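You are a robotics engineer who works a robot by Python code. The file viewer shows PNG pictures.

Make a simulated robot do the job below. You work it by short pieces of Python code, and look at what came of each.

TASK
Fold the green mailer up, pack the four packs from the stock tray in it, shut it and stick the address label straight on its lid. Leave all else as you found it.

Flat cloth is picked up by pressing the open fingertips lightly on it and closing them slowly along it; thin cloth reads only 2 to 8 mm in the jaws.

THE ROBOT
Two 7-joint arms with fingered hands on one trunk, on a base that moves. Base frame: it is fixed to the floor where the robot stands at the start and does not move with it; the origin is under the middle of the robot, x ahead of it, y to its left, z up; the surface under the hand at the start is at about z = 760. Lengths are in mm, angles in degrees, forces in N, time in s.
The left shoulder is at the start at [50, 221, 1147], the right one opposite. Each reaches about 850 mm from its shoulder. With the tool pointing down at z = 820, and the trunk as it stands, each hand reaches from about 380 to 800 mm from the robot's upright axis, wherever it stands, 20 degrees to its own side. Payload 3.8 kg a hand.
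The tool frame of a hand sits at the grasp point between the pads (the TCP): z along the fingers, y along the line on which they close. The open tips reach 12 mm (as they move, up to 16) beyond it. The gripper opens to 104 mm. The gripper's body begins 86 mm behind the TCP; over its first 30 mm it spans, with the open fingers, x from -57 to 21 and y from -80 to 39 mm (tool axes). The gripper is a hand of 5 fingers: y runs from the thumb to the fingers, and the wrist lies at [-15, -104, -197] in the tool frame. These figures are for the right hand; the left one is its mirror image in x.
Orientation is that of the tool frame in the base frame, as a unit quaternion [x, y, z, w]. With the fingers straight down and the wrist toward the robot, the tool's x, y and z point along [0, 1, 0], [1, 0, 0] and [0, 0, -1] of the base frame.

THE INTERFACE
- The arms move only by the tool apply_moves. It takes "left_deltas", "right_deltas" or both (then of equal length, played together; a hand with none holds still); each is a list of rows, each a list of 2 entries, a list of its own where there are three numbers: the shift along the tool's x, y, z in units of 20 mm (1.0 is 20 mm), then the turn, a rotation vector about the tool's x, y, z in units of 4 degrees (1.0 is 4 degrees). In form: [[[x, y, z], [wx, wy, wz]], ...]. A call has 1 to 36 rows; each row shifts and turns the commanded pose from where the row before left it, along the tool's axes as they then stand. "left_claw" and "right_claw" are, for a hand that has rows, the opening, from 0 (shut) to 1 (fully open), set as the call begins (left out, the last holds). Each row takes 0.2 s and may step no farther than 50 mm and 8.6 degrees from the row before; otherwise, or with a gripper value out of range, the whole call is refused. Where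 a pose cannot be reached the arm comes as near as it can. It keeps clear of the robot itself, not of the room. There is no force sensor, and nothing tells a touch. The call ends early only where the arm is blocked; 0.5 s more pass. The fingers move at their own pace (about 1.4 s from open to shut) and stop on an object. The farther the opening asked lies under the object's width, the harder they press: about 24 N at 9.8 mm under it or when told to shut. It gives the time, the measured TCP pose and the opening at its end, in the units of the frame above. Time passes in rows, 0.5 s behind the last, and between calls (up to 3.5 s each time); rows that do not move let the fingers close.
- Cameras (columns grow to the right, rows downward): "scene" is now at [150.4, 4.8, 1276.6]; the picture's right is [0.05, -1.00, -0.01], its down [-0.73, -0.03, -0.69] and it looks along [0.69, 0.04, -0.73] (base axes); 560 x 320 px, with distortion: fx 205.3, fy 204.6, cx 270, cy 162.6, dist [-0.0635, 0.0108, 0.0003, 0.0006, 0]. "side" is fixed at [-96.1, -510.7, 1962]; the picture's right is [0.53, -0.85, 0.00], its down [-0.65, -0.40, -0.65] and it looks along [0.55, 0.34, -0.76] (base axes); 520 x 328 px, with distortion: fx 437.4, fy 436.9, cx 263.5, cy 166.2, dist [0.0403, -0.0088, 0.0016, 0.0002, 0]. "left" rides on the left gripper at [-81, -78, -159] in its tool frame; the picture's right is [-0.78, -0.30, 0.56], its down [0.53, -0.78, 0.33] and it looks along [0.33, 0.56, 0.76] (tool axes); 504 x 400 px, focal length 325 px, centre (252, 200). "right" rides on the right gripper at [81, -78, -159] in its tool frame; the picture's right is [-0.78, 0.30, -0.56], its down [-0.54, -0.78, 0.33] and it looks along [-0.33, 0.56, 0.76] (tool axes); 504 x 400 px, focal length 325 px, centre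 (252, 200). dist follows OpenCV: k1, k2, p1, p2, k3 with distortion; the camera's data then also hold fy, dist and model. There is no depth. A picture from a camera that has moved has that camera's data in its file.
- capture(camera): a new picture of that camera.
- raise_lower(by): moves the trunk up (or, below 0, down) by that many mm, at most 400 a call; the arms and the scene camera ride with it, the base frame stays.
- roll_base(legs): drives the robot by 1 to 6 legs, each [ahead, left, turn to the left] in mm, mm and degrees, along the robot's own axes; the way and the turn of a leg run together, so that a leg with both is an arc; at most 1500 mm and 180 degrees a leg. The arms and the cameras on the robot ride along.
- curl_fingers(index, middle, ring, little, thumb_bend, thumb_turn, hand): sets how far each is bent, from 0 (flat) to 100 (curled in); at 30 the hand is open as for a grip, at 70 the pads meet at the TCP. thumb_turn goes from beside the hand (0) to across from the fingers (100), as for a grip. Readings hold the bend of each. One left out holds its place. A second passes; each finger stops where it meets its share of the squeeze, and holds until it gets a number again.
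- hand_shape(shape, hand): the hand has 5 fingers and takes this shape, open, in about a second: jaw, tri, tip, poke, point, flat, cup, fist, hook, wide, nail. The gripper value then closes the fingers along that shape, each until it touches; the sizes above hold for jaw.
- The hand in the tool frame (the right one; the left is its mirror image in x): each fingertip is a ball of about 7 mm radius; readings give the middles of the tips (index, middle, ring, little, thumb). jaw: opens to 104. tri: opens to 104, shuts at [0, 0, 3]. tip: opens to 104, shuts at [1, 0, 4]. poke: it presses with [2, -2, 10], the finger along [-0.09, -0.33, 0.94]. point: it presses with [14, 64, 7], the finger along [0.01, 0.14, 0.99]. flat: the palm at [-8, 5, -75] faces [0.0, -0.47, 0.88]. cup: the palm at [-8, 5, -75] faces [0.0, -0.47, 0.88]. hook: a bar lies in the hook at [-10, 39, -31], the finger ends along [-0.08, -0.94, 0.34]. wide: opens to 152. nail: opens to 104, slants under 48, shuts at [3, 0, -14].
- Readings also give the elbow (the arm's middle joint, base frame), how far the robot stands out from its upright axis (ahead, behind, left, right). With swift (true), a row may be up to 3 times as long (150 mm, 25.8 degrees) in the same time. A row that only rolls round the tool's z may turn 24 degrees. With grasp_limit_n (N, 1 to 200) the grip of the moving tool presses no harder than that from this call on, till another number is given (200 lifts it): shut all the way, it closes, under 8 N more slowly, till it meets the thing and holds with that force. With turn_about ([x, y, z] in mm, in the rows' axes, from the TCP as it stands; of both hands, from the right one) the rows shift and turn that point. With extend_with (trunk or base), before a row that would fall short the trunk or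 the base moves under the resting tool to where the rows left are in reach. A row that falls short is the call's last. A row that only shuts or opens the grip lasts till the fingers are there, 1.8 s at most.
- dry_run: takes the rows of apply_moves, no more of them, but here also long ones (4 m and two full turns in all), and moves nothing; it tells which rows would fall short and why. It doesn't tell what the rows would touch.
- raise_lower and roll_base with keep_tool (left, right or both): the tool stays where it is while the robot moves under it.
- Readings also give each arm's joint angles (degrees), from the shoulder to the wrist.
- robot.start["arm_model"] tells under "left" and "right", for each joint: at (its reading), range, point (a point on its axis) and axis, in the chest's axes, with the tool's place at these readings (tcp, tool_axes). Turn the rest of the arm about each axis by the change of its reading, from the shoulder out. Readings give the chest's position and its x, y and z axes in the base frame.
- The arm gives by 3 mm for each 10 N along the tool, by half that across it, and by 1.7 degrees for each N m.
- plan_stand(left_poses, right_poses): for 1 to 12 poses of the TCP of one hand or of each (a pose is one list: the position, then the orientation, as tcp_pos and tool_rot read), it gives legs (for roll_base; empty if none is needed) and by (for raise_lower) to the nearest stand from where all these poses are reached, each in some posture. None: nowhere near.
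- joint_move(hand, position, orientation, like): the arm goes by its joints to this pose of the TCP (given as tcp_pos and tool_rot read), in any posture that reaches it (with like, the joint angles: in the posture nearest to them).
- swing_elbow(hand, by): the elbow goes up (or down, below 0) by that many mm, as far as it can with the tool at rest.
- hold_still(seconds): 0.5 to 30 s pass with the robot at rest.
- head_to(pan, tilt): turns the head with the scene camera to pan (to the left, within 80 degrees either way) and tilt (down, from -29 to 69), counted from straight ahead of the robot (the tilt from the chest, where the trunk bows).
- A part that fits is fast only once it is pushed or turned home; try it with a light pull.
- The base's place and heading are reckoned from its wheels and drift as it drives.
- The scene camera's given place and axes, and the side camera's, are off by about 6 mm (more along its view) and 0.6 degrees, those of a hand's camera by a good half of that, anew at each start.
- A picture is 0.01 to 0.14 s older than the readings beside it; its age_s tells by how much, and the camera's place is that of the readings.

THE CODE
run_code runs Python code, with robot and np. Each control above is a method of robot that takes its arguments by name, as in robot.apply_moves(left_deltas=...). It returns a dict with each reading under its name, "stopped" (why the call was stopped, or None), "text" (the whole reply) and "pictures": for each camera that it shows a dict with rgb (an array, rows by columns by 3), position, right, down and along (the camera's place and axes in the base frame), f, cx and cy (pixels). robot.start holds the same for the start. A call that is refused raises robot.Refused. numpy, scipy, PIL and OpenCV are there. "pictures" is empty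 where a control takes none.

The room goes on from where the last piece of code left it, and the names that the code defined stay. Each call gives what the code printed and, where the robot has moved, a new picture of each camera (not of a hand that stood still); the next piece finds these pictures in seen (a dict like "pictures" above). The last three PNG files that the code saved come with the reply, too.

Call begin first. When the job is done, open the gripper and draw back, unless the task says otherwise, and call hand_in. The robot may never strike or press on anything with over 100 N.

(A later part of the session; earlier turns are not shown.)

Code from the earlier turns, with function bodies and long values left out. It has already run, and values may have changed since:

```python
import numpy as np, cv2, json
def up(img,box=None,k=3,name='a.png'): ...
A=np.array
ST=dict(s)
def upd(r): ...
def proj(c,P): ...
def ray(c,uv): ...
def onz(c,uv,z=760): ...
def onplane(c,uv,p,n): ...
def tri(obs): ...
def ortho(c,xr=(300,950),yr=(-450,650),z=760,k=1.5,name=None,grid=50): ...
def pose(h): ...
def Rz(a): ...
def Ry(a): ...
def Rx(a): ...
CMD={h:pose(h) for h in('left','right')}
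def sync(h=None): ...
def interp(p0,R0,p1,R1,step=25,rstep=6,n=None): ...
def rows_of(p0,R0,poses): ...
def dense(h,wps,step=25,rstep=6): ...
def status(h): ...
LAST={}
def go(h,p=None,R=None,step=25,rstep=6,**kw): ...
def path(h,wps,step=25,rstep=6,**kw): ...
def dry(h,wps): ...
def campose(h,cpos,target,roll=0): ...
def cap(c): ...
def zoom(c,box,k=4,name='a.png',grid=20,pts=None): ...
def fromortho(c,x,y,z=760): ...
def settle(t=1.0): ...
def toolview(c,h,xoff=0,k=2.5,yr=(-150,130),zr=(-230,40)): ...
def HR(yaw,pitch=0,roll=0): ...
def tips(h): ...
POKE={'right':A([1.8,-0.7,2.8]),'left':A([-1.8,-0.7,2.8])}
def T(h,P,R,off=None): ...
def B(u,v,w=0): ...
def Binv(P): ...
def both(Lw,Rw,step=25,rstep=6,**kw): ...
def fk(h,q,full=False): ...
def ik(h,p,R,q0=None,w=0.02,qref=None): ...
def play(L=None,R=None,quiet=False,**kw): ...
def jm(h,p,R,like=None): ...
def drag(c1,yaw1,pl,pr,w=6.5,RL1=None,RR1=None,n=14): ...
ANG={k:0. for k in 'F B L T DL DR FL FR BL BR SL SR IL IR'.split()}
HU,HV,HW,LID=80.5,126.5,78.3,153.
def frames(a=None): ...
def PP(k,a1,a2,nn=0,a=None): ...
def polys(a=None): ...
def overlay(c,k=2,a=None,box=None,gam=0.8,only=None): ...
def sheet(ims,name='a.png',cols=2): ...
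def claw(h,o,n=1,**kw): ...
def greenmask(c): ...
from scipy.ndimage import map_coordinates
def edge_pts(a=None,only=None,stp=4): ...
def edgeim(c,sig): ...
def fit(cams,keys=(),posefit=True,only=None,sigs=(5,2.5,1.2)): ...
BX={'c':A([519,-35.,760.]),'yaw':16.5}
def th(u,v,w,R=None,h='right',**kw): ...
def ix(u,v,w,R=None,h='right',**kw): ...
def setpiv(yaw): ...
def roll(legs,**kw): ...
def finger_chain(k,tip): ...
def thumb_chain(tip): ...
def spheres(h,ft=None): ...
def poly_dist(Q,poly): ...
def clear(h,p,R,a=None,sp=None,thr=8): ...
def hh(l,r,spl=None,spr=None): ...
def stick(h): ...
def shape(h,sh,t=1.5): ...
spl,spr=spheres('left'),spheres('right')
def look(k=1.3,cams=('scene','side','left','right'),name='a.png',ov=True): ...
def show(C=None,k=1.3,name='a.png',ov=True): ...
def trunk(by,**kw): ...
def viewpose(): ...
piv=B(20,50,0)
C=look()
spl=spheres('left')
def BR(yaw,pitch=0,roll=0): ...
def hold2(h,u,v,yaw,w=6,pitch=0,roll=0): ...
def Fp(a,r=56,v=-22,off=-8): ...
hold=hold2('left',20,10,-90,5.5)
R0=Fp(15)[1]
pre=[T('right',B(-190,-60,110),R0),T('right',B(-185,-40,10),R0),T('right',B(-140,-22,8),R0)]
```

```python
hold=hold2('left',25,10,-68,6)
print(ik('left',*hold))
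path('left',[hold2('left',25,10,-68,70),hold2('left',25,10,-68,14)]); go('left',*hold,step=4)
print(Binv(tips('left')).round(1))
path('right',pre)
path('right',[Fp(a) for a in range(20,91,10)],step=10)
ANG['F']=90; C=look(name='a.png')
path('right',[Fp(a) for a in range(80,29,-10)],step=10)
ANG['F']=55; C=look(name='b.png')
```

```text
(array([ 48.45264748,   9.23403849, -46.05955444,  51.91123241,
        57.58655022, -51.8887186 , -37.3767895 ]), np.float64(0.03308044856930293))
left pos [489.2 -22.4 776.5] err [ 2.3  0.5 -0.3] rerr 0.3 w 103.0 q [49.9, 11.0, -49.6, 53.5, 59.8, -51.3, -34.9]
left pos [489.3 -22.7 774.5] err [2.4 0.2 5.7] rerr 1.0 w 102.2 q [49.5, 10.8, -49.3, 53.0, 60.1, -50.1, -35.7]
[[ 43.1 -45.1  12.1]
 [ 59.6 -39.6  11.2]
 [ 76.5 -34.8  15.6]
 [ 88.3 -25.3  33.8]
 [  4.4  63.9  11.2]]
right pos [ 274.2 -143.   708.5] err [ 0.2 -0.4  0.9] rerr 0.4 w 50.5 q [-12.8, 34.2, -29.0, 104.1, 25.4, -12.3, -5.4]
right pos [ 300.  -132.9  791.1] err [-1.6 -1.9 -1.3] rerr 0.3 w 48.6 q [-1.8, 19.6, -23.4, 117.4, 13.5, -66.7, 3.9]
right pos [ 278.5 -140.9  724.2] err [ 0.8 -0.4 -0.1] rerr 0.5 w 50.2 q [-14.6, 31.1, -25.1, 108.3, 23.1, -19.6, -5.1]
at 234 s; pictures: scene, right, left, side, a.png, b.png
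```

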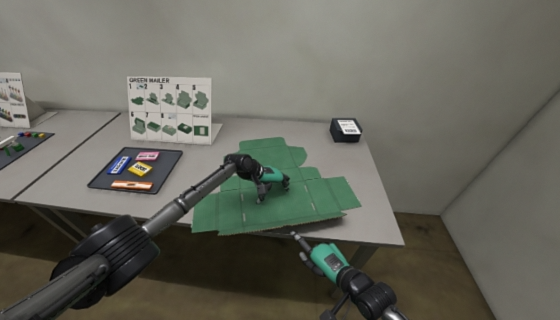

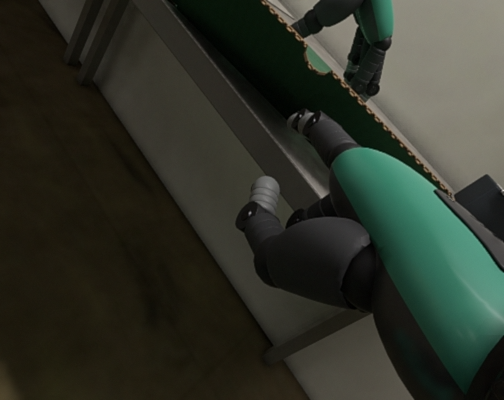

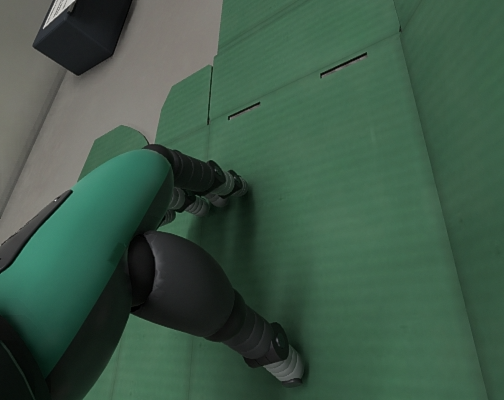

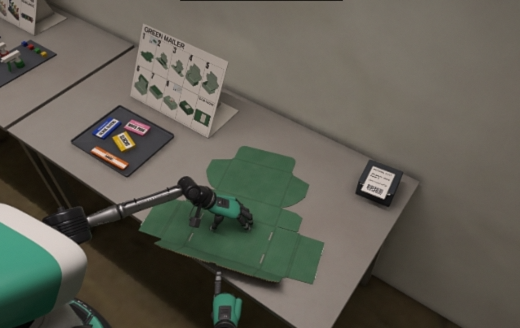

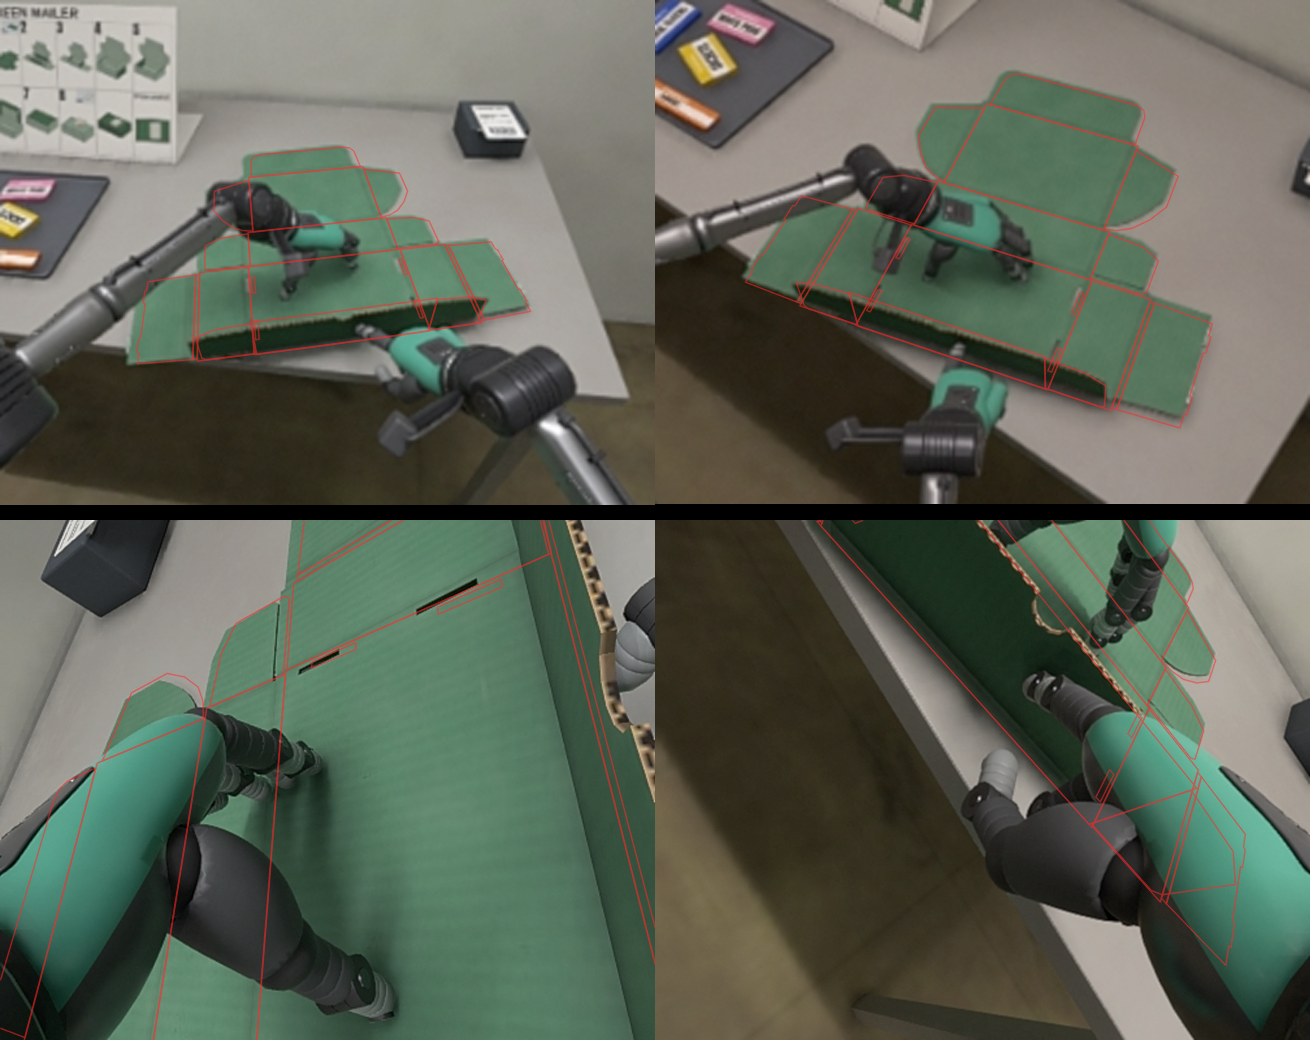

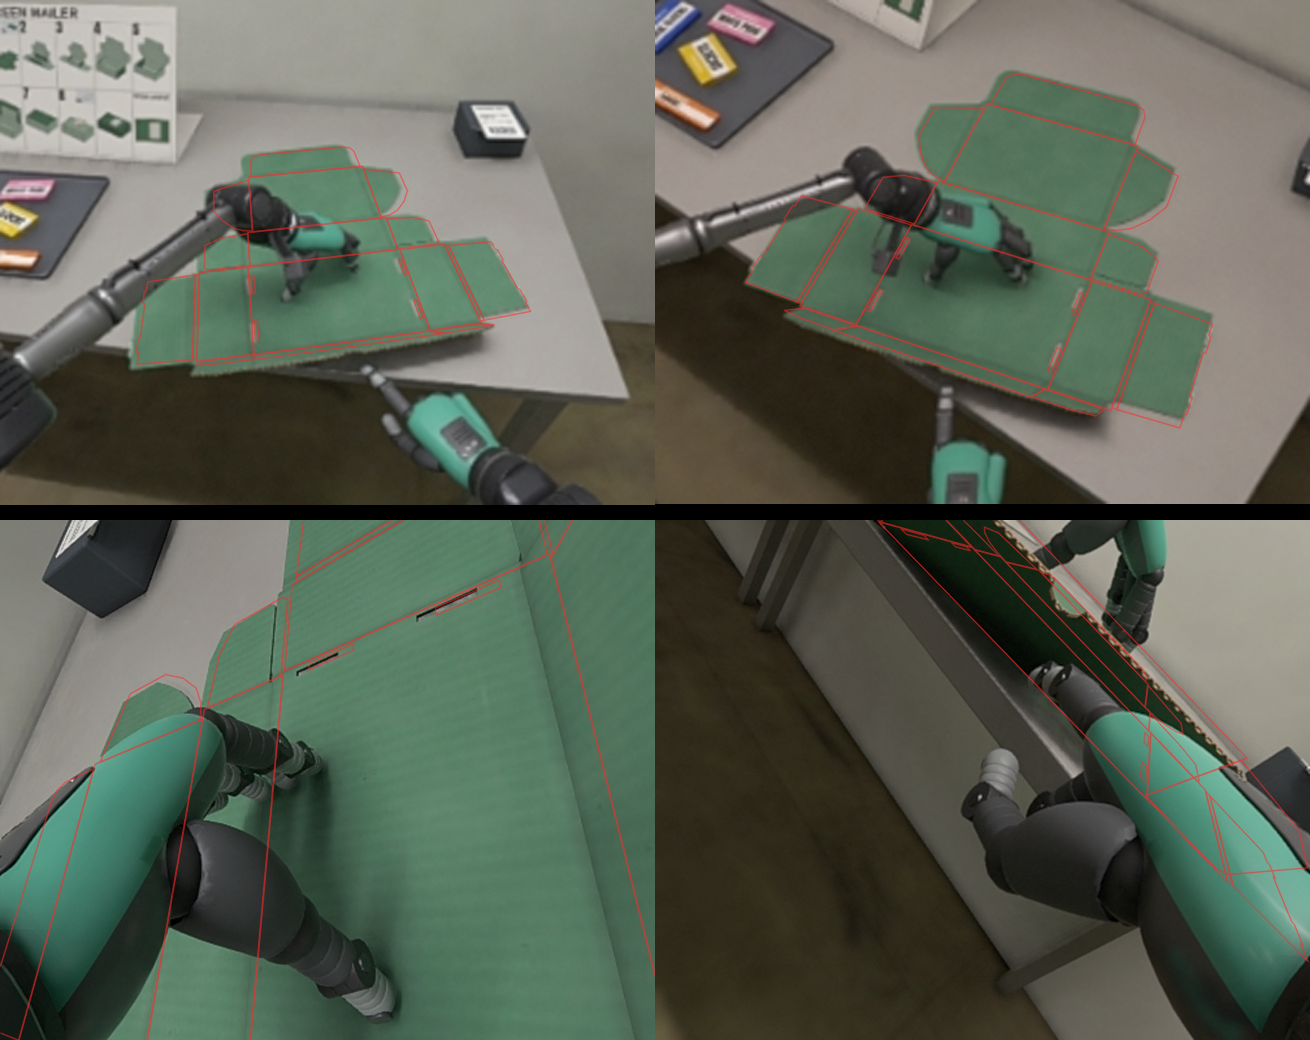

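```python
C=LAST['C']; fit([C['left'],C['side']],[],only=['floor','s0','s1','s2','s3','SR','IR','BR','B','L','T','DR']); fit([C['side'],C['right']],['F'],posefit=False,only=['F','FL','FR'])
path('right',[Fp(a) for a in range(40,131,10)],step=10)
ANG['F']=125; C=look(name='a.png')
path('right',[Fp(a) for a in range(120,59,-10)],step=10)
ANG['F']=90; C=look(name='b.png')
```

```text
fit [473.4 -33.7 760. ] 12.4 {}
fit [473.4 -33.7 760. ] 12.4 {'F': 45.3}
right pos [ 344.5 -121.3  800.7] err [-2.1  0.8  2.6] rerr 0.4 w 49.5 q [13.1, 14.6, -26.0, 105.3, 16.6, -77.1, 2.6]
right pos [ 293.5 -134.9  763. ] err [-1.5  0.8  1.6] rerr 0.5 w 50.5 q [-10.4, 25.3, -22.3, 115.3, 18.2, -42.4, -1.4]
at 241 s; pictures: scene, right, side, a.png, b.png
```

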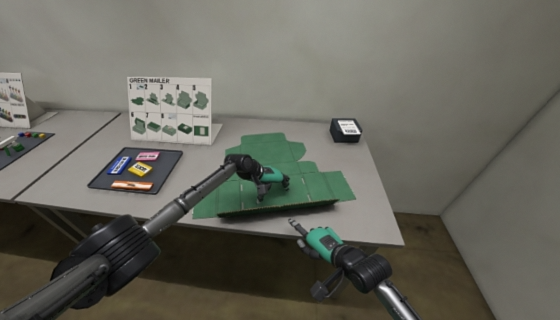

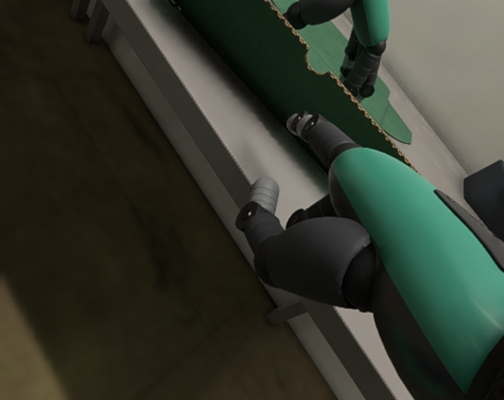

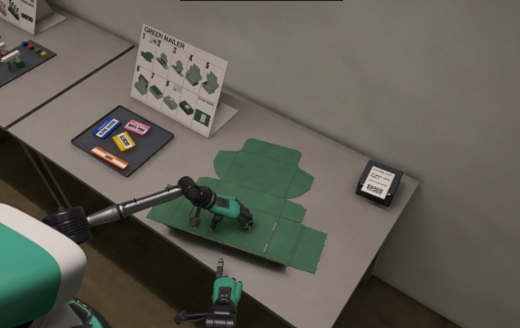

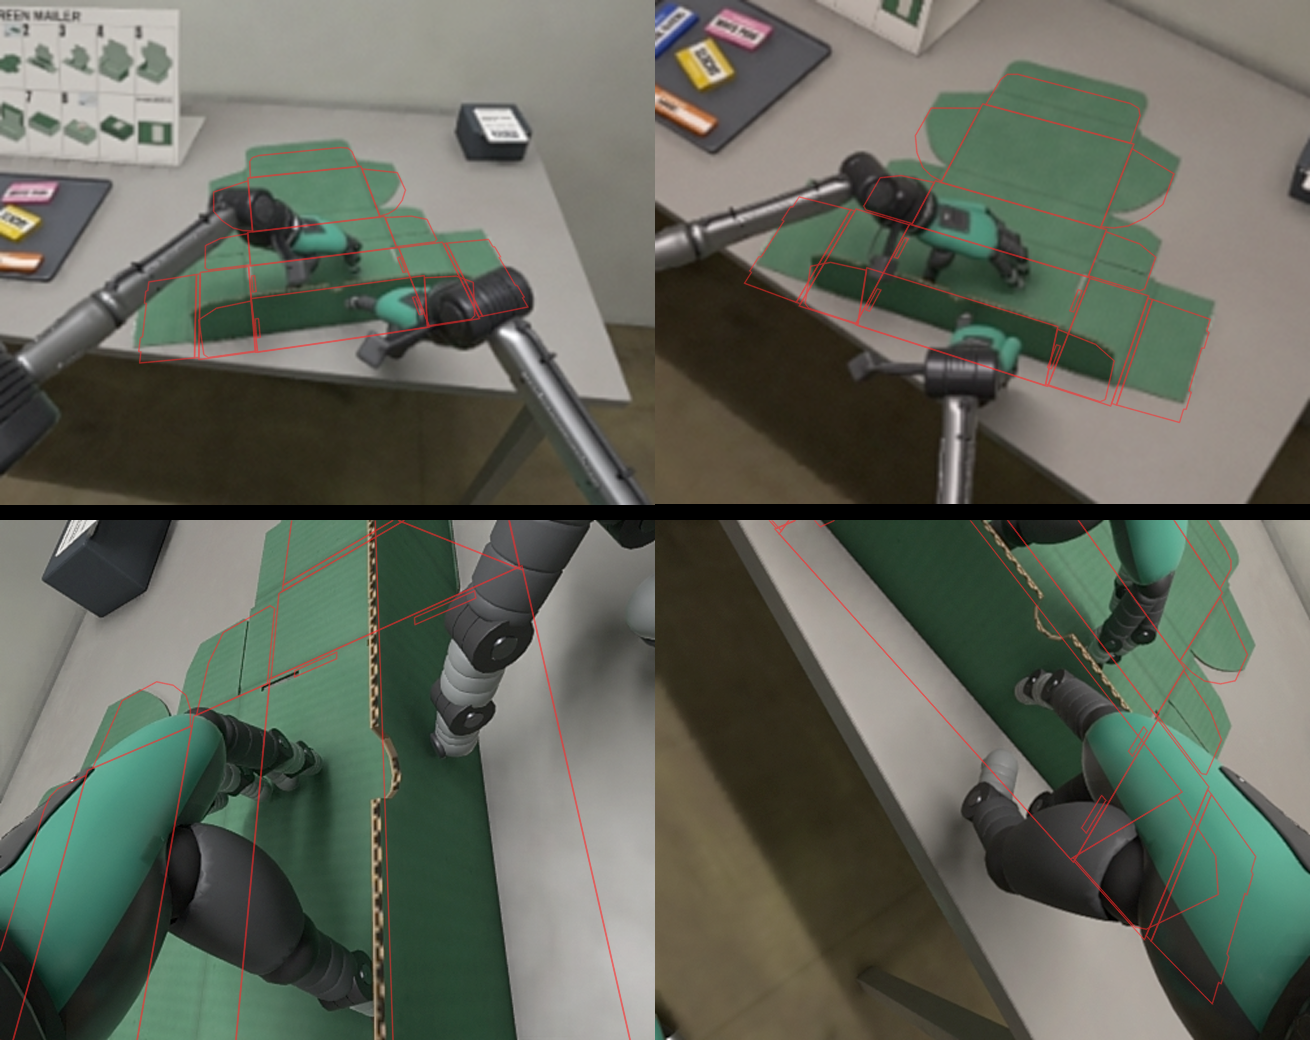

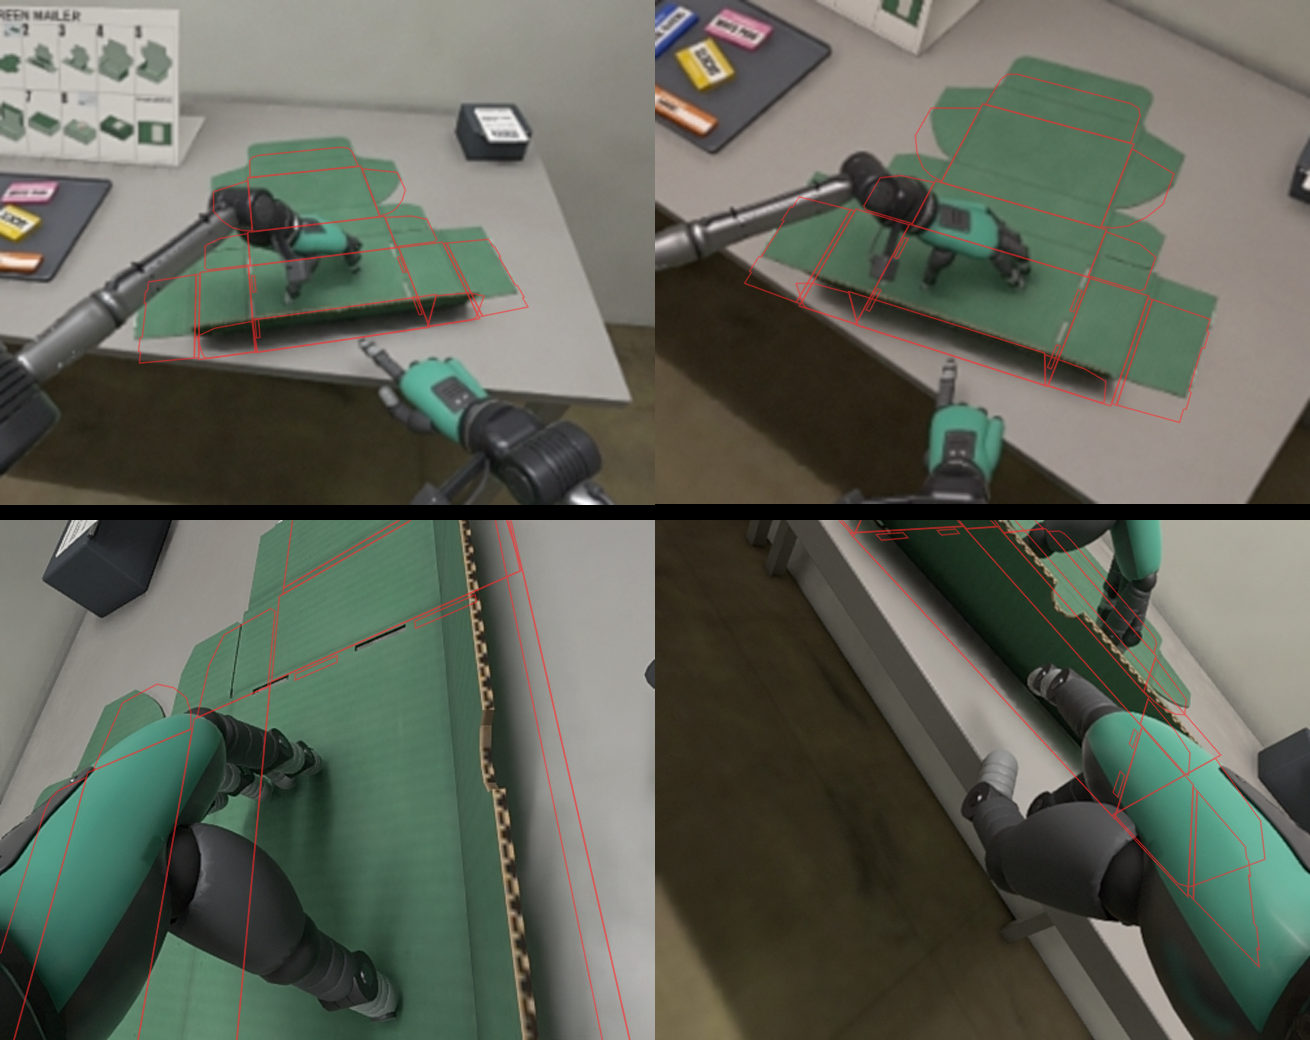

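```python
status('left'); print(Binv(tips('left')).round(1),ST['left_fingertips'])
C=LAST['C']; BX['c']=B(33,0,0); BX['yaw']=12
FLAT=['floor','s0','s1','s2','s3','SR','IR','SL','IL','BR','BL','B','L','T','DR','DL']
fit([C['left'],C['side']],[],only=FLAT); ANG['F']=72; fit([C['left'],C['right']],['F'],posefit=False,only=['F','FL','FR'],sigs=(8,4,2)); show()
TIPL=A([[0.3,56,2.8],[9.1,-4,-47],[25.5,-7,-55],[36.5,-8,-62],[-0.4,-59.3,1.5]])
sp=spheres('left',TIPL)
for rl in (25,30,35,40,45):
  for sg in (1,-1):
    w=hold2('left',-80.5+15,10,-90,8,0,sg*rl); q,e=ik('left',*w)
    print(sg*rl,clear('left',*w,{'F':125},sp,6),q.round(),round(e))
```

```text
left pos [491.  -24.  773.1] err [ 4.1 -1.1  4.3] rerr 1.1 w 97.8 q [49.6, 10.7, -49.2, 52.9, 60.0, -50.0, -35.7]
[[ 35.3 -49.2  10.6]
 [ 51.3 -44.3  11.2]
 [ 67.9 -39.4  14.3]
 [ 79.3 -30.   33. ]
 [ -2.6  61.4  10.5]] [[-5.5, 56.9, 3.4], [11.2, 58.3, 2.9], [28.4, 59.9, -0.1], [42.6, 55.7, -18.8], [0.4, -59.9, 1.6]]
fit [513.2 -25.8 760. ] 11.12 {}
fit [513.2 -25.8 760. ] 11.12 {'F': 67.8}
25 {'floor': ('thumb3', -1.0), 'F': ('index3', -7.5), 'table': ('thumb3', 1.0)} [ 41.  22. -58.  78.  49. -42. -47.] 0
-25 {'floor': ('index3', -1.1), 'F': ('thumb1', -10.9), 'table': ('index3', 0.9)} [ 65.  -3. -51.  11.  89. -72. -72.] 25
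30 {'floor': ('thumb3', -1.1), 'F': ('index3', -7.1), 'table': ('thumb3', 0.9)} [ 38.  23. -58.  81.  41. -39. -44.] 0
-30 {'floor': ('index3', -1.1), 'F': ('thumb1', -14.9), 'table': ('index3', 0.9)} [ 65.  -3. -52.  11.  91. -73. -70.] 35
35 {'floor': ('thumb3', -1.2), 'F': ('thumb3', -6.9), 'table': ('thumb3', 0.8)} [ 35.  23. -56.  83.  33. -36. -42.] 0
-35 {'floor': ('index3', -1.2), 'F': ('thumb1', -10.0), 'table': ('index3', 0.8)} [ 65.  -2. -51.  11.  93. -74. -68.] 45
40 {'floor': ('thumb3', -1.3), 'F': ('thumb3', -7.0), 'table': ('thumb3', 0.7)} [ 31.  23. -54.  85.  25. -34. -42.] 0
-40 {'floor': ('index3', -1.2), 'F': ('thumb1', -4.8), 'table': ('index3', 0.8)} [ 64.  -2. -51.  11.  94. -75. -66.] 55
45 {'floor': ('thumb3', -1.4), 'F': ('thumb3', -7.1), 'table': ('thumb3', 0.6)} [ 27.  21. -51.  86.  17. -31. -42.] 0
-45 {'floor': ('index3', -1.2), 'F': ('thumb3', -0.9), 'table': ('index3', 0.8)} [ 64.  -2. -51.  11.  95. -77. -63.] 64
at 241 s; pictures: a.png
```

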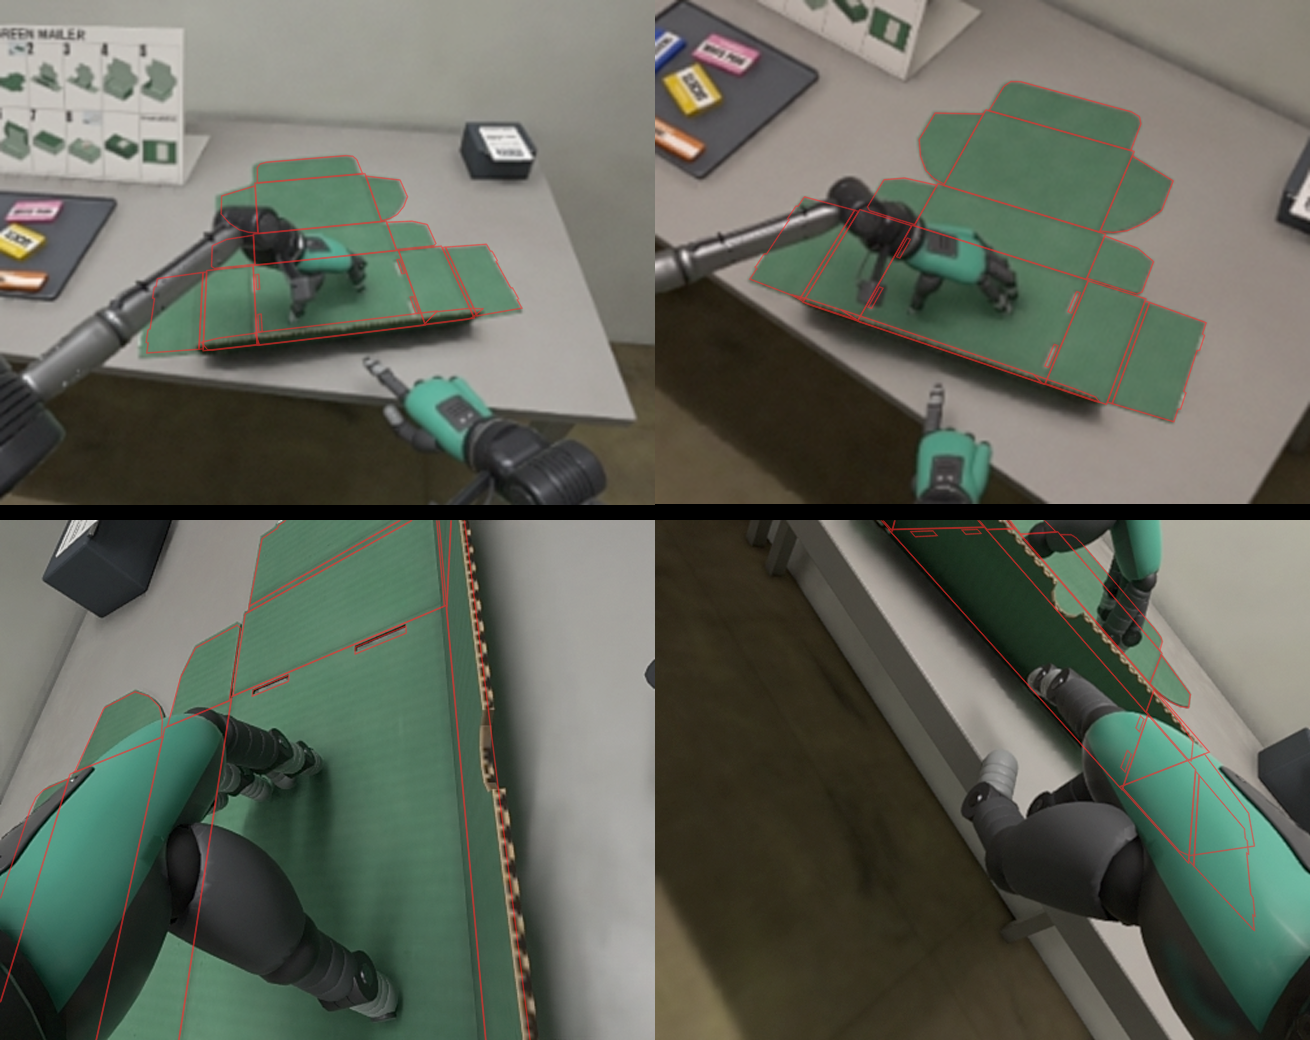

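```python
go('left',CMD['left'][0]+A([0,0,110]),quiet=True)
path('right',[(CMD['right'][0]+A([0,-40,130]),BR(25,10))],quiet=True)
viewpose()
roll([[110,-72,11]])
def viewpose(u=-40,v=190,w=170,yaw=30,pitch=10): both([T('left',B(u,v,w),BR(-yaw,pitch),POKE['left'])],[T('right',B(u,-v,w),BR(yaw,pitch),POKE['right'])])
viewpose()
shape('left','tip')
upd(robot.head_to(pan=0,tilt=48))
C=look(); fit([C['left'],C['right']],[],only=FLAT); fit([C['left'],C['right']],['F'],posefit=False,only=['F','FL','FR']); show()
```

```text
left pos [432.7 153.2 931.7] err [ 1.6  1.7 -1.2] rerr 0.4 w 98.3 q [30.3, 50.4, -30.7, 108.4, 52.8, -55.0, 5.3]
right pos [ 430.4 -232.7  932.8] err [-0.7 -1.2 -0.1] rerr 0.7 w 50.5 q [21.2, 34.0, -13.2, 108.7, 45.7, -67.8, -6.2]
None [13.4, -102.5, 11.2] [617.0, 384.0, 516.0, 454.0]
left pos [437.2 153.5 934.1] err [-0.9 -1.1  1.2] rerr 0.2 w 98.3 q [20.1, 56.4, -28.0, 124.5, 45.6, -55.9, 17.3]
right pos [ 511.6 -221.8  933.4] err [-0.4 -0.7  0.5] rerr 0.4 w 50.5 q [5.0, 40.8, -3.6, 123.1, 48.3, -66.2, -4.2]
left tip [[-1.2, 54.9, 4.3], [9.6, -4.6, -47.2], [25.4, -8.2, -55.3], [35.7, -8.4, -61.3], [0.6, -59.6, 0.8]]
fit [511.  -27.2 760. ] 11.25 {}
fit [511.  -27.2 760. ] 11.25 {'F': 59.0}
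at 254 s; pictures: scene, right, left, side, a.png
```

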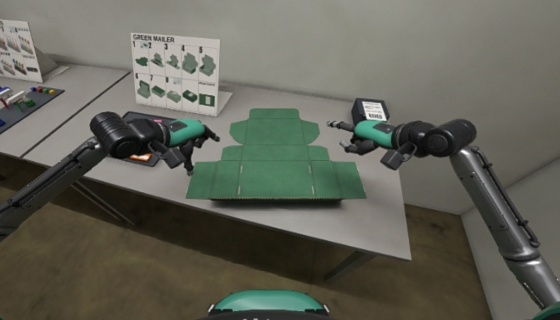

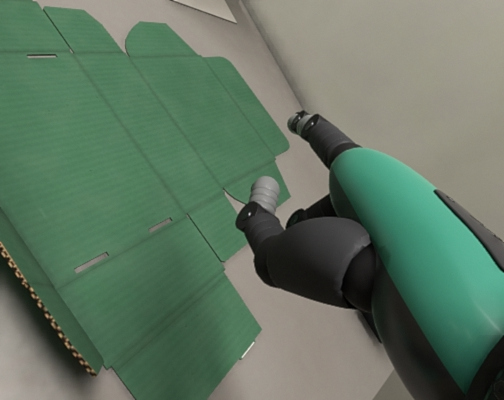

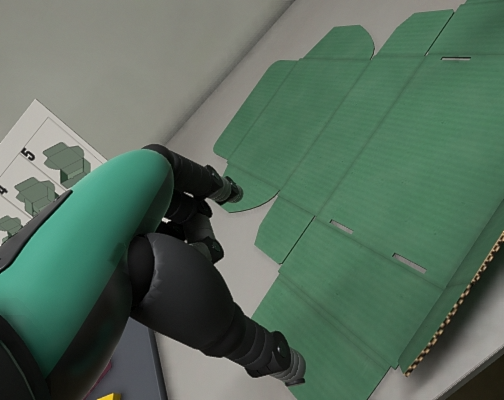

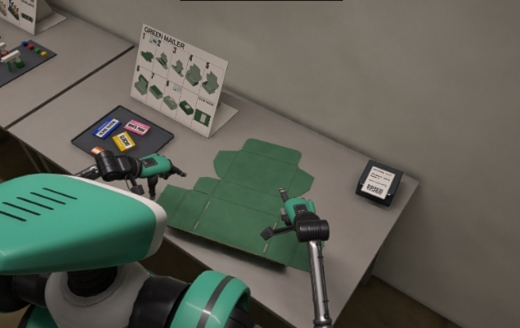

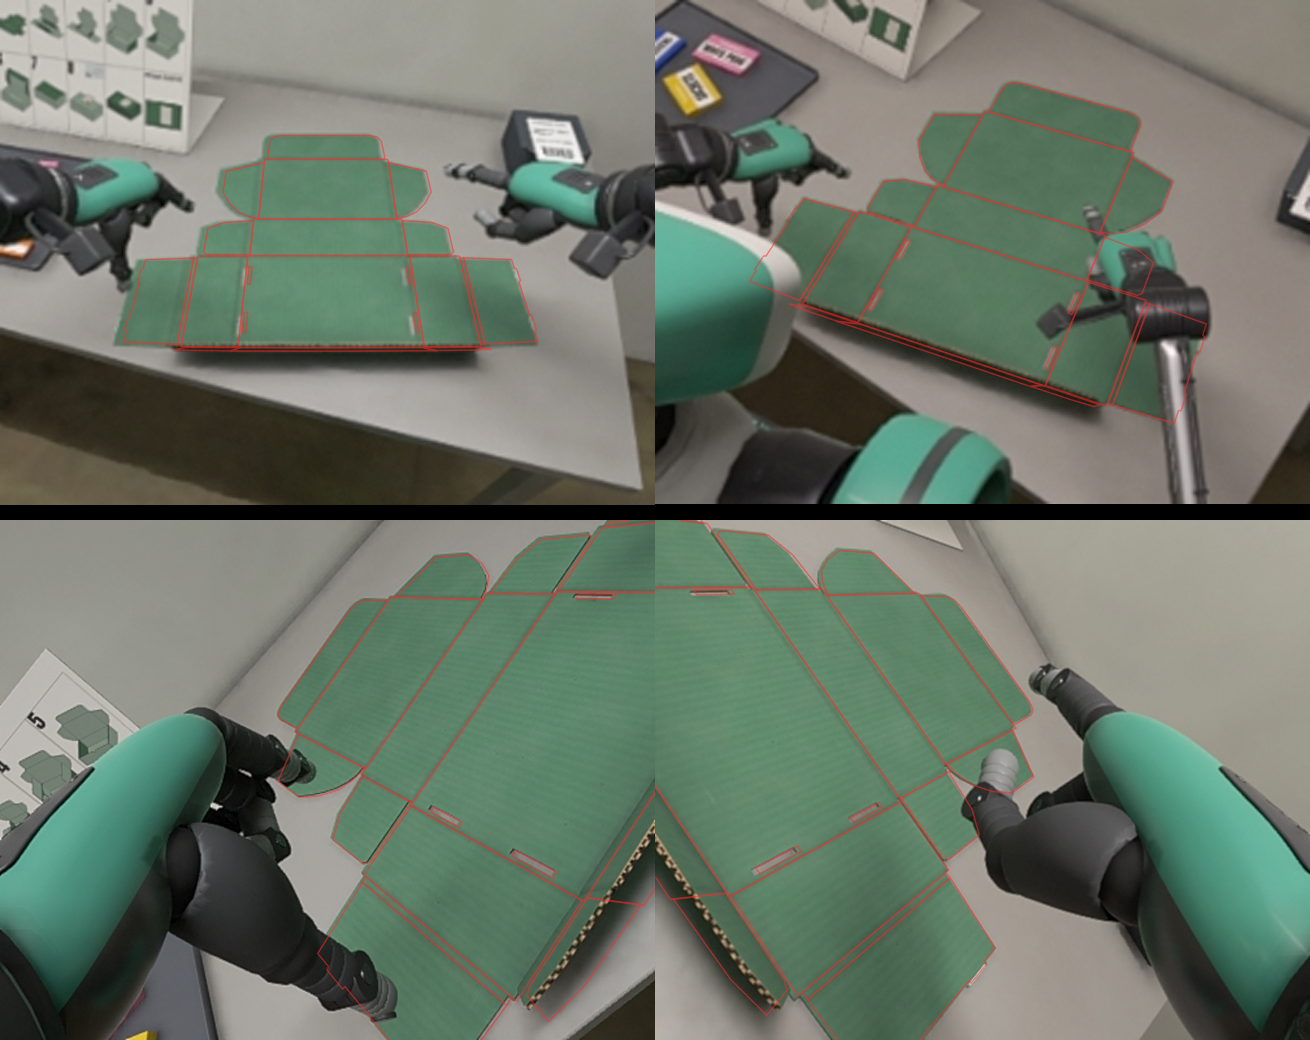

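```python
def cutmask(c):
    im=c['rgb'].astype(np.float32); r,g,b=im[...,0],im[...,1],im[...,2]
    return np.clip((r-b)/(r+20)-0.17,0,0.2)*(r>g)*(r>70)
EDG={'F':('F',[(-123,HW),(123,HW)]),'FL':('FL',[(75,0),(71,48),(58,73.5),(7,73.5)]),'FR':('FR',[(75,0),(71,48),(58,73.5),(7,73.5)]),'BL':('BL',[(75,0),(71,48),(58,73.5),(7,73.5)]),'BR':('BR',[(75,0),(71,48),(58,73.5),(7,73.5)])}
def scan(cams,key,lo,hi,edge=None):
    pan,pl=edge or EDG[key]; E=[cv2.GaussianBlur(cutmask(c),(0,0),1.5) for c in cams]; res=[]
    xs=np.arange(lo,hi,0.5)
    for c,e in zip(cams,E):
        sc=[]
        for a in xs:
            o,e1,e2,n,_=frames({key:a})[pan]; q=np.vstack([np.linspace(pl[i],pl[i+1],25) for i in range(len(pl)-1)])
            P=BX['c']+Rz(BX['yaw']).apply(o+q[:,:1]*e1+q[:,1:]*e2); uv=proj(c,P); sc.append(map_coordinates(e,[uv[:,1],uv[:,0]],order=1).mean())
        res.append((float(xs[np.argmax(sc)]),round(float(max(sc))*100,1)))
    print(key,res); return res
scan([C['left'],C['right']],'F',40,130); ANG['F']=68
spl=spheres('left')
MID=(A(ST['left_fingertips'][0])+A(ST['left_fingertips'][4]))/2; print(MID)
def stopF(u,w,rl=-38,v=10): return T('left',B(u,v,w),BR(-90,1.5,rl),MID)
for rl in (-34,-38,-42):
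    for u in (-64,-60):
        w=stopF(u,8,rl); q,e=ik('left',*w); print(rl,u,clear('left',*w,{'F':128},spl,6),q.round(),round(e),Binv(w[0]+w[1].apply(A(ST['left_fingertips'])))[[0,4]].round(1).tolist())
for a in (60,90,110,130):
    w=Fp(a,v=-15); q,e=ik('right',*w); print(a,clear('right',*w,{'F':a},spr),hh(stopF(-62,8),w,spl,spr),q.round(),round(e))
```

```text
F [(69.0, 0.8), (65.0, 1.2)]
[-0.3  -2.35  2.55]
-34 -64 {'floor': ('thumb3', -2.3), 'F': ('thumb1', -13.1), 'table': ('thumb3', -0.3)} [ 55.  -7. -28.  19.  64. -90. -70.] 0 [[-64.9, -47.3, 8.3], [-63.1, 67.3, 7.7]]
-34 -60 {'floor': ('thumb3', -2.3), 'F': ('thumb1', -9.7), 'table': ('thumb3', -0.3)} [ 58.  -9. -26.  14.  63. -89. -72.] 1 [[-60.9, -47.3, 8.3], [-59.1, 67.3, 7.7]]
-38 -64 {'floor': ('thumb3', -2.4), 'F': ('thumb1', -8.8), 'table': ('thumb3', -0.4)} [ 60.  -8. -41.  12.  79. -88. -71.] 7 [[-64.9, -47.3, 8.4], [-63.1, 67.3, 7.6]]
-38 -60 {'floor': ('thumb3', -2.4), 'F': ('thumb1', -5.6), 'table': ('thumb3', -0.4)} [ 60.  -8. -39.  11.  77. -88. -71.] 9 [[-60.9, -47.3, 8.4], [-59.1, 67.3, 7.6]]
-42 -64 {'floor': ('thumb3', -2.4), 'F': ('thumb1', -4.7), 'table': ('thumb3', -0.4)} [ 60.  -7. -43.  11.  82. -89. -69.] 15 [[-64.8, -47.3, 8.4], [-63.2, 67.3, 7.6]]
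-42 -60 {'floor': ('thumb3', -2.4), 'F': ('thumb1', -1.5), 'table': ('thumb3', -0.4)} [ 60.  -7. -43.  11.  82. -89. -69.] 17 [[-60.8, -47.3, 8.4], [-59.2, 67.3, 7.6]]
60 {'F': ('index3', -0.0)} (57, 'index2', 'index3') [-35.   8. -19. 127.  -8. -38.   2.] 0
90 {'F': ('index3', -0.0)} (40, 'index1', 'index3') [-16.  20. -29. 129.  -7. -68.  22.] 0
110 {'F': ('index3', -0.0)} (24, 'index1', 'index3') [ -8.  20. -31. 126.  -1. -75.  23.] 0
130 {'F': ('index3', -0.0)} (9, 'index1', 'index3') [ -1.  20. -31. 122.   4. -80.  23.] 0
at 254 s; pictures: none, as the robot has not moved
```

```python
shape('left','jaw'); spl=spheres('left')
U0,V0,Y0=18,-15,-80
path('left',[hold2('left',U0,V0,Y0,110),hold2('left',U0,V0,Y0,14)])
for w in (8,4,1):
    go('left',*hold2('left',U0,V0,Y0,w),step=4); print(Binv(tips('left'))[[0,1,2,4]].round(1).tolist())
def Fp(a,r=70,v=-25,off=-8): return T('right',PP('F',v,r,off,{'F':a}),BR(20,np.interp(a,[0,40,90,140],[25,15,0,-10])))
print([hh(CMD['left'],Fp(a),spl,spr) for a in (110,130,140)],clear('left',*CMD['left'],{'F':135},spl,15))
path('right',[T('right',B(-135,-80,150),BR(25,5)),T('right',B(-130,-25,70),BR(20,8))])
path('right',[Fp(a) for a in range(60,126,5)],step=10)
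C=look(ov=True); scan([C['left'],C['right']],'F',60,150)
```

```text
left jaw [[-6.7, 57.1, 2.8], [10.5, 59.4, 3.0], [27.9, 59.5, 1.1], [43.8, 55.5, -18.4], [-0.3, -59.9, 1.9]]
left pos [532.1 -39.6 778.2] err [ 0.5 -1.2  1.4] rerr 0.2 w 98.2 q [48.5, 9.8, -54.2, 60.0, 68.1, -59.4, -51.1]
left pos [532.  -40.4 772.9] err [ 0.4 -2.   2.1] rerr 0.5 w 98.1 q [48.2, 9.7, -54.0, 59.3, 68.4, -58.8, -52.1]
[[21.4, -74.5, 10.6], [38.7, -73.7, 10.4], [55.9, -70.8, 12.3], [8.0, 42.4, 10.3]]
left pos [533.3 -40.4 772.3] err [ 1.7 -2.   5.5] rerr 1.0 w 102.4 q [47.9, 9.6, -53.7, 59.0, 68.8, -58.3, -53.0]
[[22.7, -74.7, 10.4], [40.0, -74.0, 10.3], [57.1, -71.0, 12.3], [9.2, 42.1, 9.2]]
left pos [532.5 -39.7 773.2] err [ 0.9 -1.3  9.4] rerr 1.3 w 101.9 q [47.8, 9.6, -53.5, 58.8, 69.0, -58.0, -53.5]
[[22.0, -73.9, 11.7], [40.0, -71.3, 11.4], [56.5, -70.2, 13.6], [8.7, 42.9, 10.9]]
[(63, 'thumb1', 'index3'), (46, 'palm', 'index2'), (39, 'palm', 'index2')] {'floor': ('thumb3', -8.1), 'table': ('middle3', -6.2)}
STOPPED None ['right hand out of reach, approached as far as the arm can: row 6 (row 6: joint 4 at its end (1 is at the shoulder); short by 10.0 mm and 0.0 degrees)']
right pos [ 381.6 -204.7  893. ] err [ 65.5 -69.7 100.7] rerr 6.7 w 50.5 q [-21.8, 37.7, -1.5, 143.3, 30.7, -64.1, 5.6]
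Traceback (most recent call last):
  File "code45", line 9, in <module>
    path('right',[T('right',B(-135,-80,150),BR(25,5)),T('right',B(-130,-25,70),BR(20,8))])
    ~~~~^^^^^^^^^^^^^^^^^^^^^^^^^^^^^^^^^^^^^^^^^^^^^^^^^^^^^^^^^^^^^^^^^^^^^^^^^^^^^^^^^^
  File "code3", line 51, in path
    return play(**{('L' if h=='left' else 'R'):t},**kw)
  File "code16", line 36, in play
    raise RuntimeError('move fell short')
RuntimeError: move fell short
at 267 s; pictures: scene, right, left, side
```

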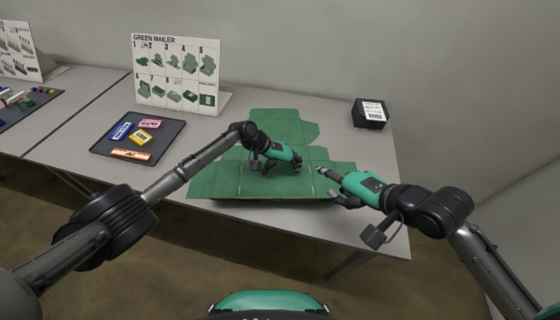

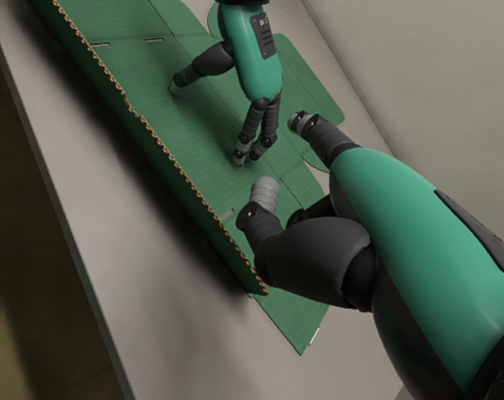

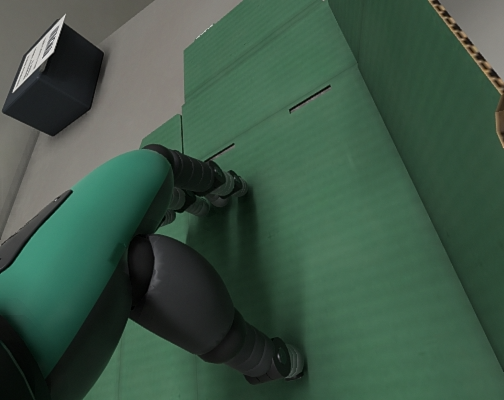

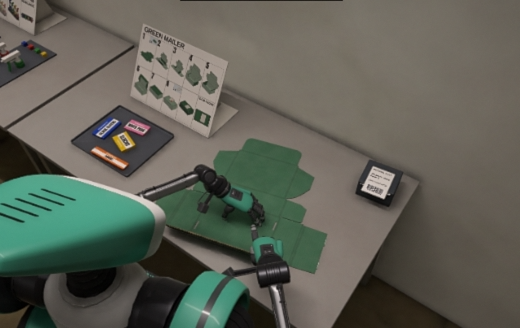

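```python
def play(L=None,R=None,quiet=False,check=True,**kw):
    n=max(len(L or []),len(R or []))
    tr={}
    for h,t in(('left',L),('right',R)):
        if t: tr[h]=list(t)+[t[-1]]*(n-len(t))
    for i in range(0,n,36):
        a={h+'_deltas':rows_of(*CMD[h],t[i:i+36]) for h,t in tr.items()}
        if check:
            d=robot.dry_run(**a)['text']
            if 'every row is in reach' not in d: print(d); raise RuntimeError('dry run failed at chunk %d'%i)
        r=upd(robot.apply_moves(**a,**kw)); LAST['r']=r
        for h,t in tr.items(): CMD[h]=t[i:i+36][-1]
        odd=[l for l in r['text'].split('\n') if any(w in l for w in('out of reach','short by','blocked','stopped','backed'))]
        if r['stopped'] or odd:
            print('STOPPED',r['stopped'],odd); 
            for h in tr: status(h); sync(h)
            raise RuntimeError('move fell short')
    if not quiet:
        for h in tr: status(h)
    return True
shape('right','poke'); spr=spheres('right')
def Fp(a,r=68,v=-25,off=-8): return T('right',PP('F',v,r,off,{'F':a}),BR(25,np.interp(a,[60,90,140],[42,38,22])))
for a in (62,75,90,110,130,140):
    w=Fp(a); q,e=ik('right',*w); print(a,clear('right',*w,{'F':a},spr),hh(CMD['left'],w,spl,spr),q.round(),round(e))
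pre=[T('right',B(-125,-110,130),BR(35,25)),T('right',B(-145,-40,85),BR(30,35)),T('right',B(-140,-25,62),Fp(62)[1])]
for w in pre: print(clear('right',*w,None,spr),ik('right',*w)[0].round())
r=dry('right',pre+[Fp(a) for a in range(60,126,10)])
```

```text
right poke [[2.8, 0.2, 2.8], [-8.9, -2.8, -47.4], [-25.5, -7.5, -55.7], [-36.7, -8.7, -61.7], [6.0, -4.0, -41.0]]
62 {'F': ('index3', -1.5)} (85, 'cam', 'index1') [-28.  15. -20. 118.  13.  -5. -11.] 0
75 {'F': ('index3', -0.0)} (74, 'cam', 'index1') [-25.  14. -19. 119.  12. -10. -10.] 0
90 {'F': ('index3', 0.0)} (63, 'cam', 'index1') [-21.  13. -19. 118.  11. -15.  -8.] 0
110 {'F': ('index3', 0.0)} (54, 'cam', 'index1') [-14.  13. -20. 117.   9. -27.  -4.] 0
130 {'F': ('index3', 0.0)} (27, 'palm', 'middle1') [ -6.  14. -22. 113.   8. -36.   1.] 0
140 {'F': ('index3', -0.0)} (14, 'palm', 'middle1') [ -3.  13. -22. 111.   9. -40.   1.] 0
{} [-24.  40.  -5. 136.  39. -36.  -7.]
{} [-30.  24. -18. 129.  15. -18.  -7.]
{} [-32.  15. -19. 121.  12.  -4. -12.]
every row is in reach
right fingertips at the last pose, as now bent (base frame): [[462.0, -63.0, 824.0], [449.0, -86.0, 867.0], [453.0, -104.0, 872.0], [457.0, -116.0, 878.0], [442.0, -73.0, 861.0]]
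at 272 s; pictures: scene, right, side
```

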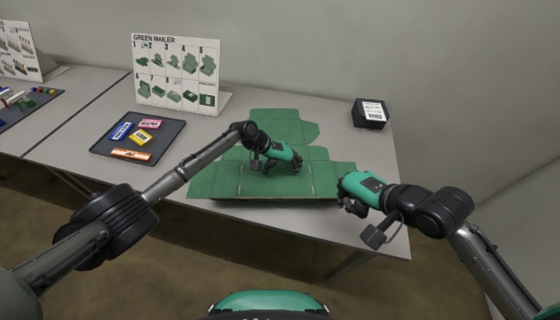

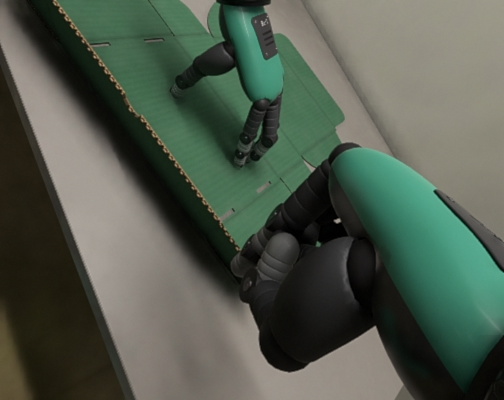

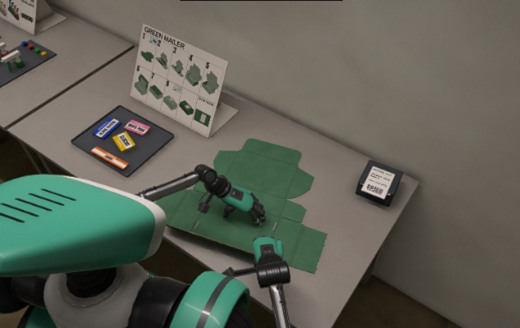

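```python
path('right',pre)
path('right',[Fp(a) for a in range(65,126,5)],step=10)
ANG['F']=122; C=look(ov=True); scan([C['left'],C['right']],'F',60,150); status('left'); print(ST['right_fingertips'][0])
```

```text
right pos [378.8 -82.7 825.6] err [ 0.2 -0.2  1.6] rerr 0.3 w 0.1 q [-32.0, 14.7, -19.1, 121.1, 15.4, -4.1, -15.8]
right pos [468.8 -62.6 827.1] err [-0.5  1.6  3.4] rerr 0.4 w 0.1 q [-9.2, 10.6, -19.7, 114.7, 9.1, -34.8, -4.3]
F [(132.0, 1.0), (60.0, 0.0)]
left pos [533.1 -40.1 772.9] err [ 1.5 -1.7  9.1] rerr 1.1 w 93.2 q [48.0, 9.3, -53.7, 58.3, 68.8, -58.1, -53.4]
[3.3, -1.7, 1.8]
at 281 s; pictures: scene, right, side, a.png
```

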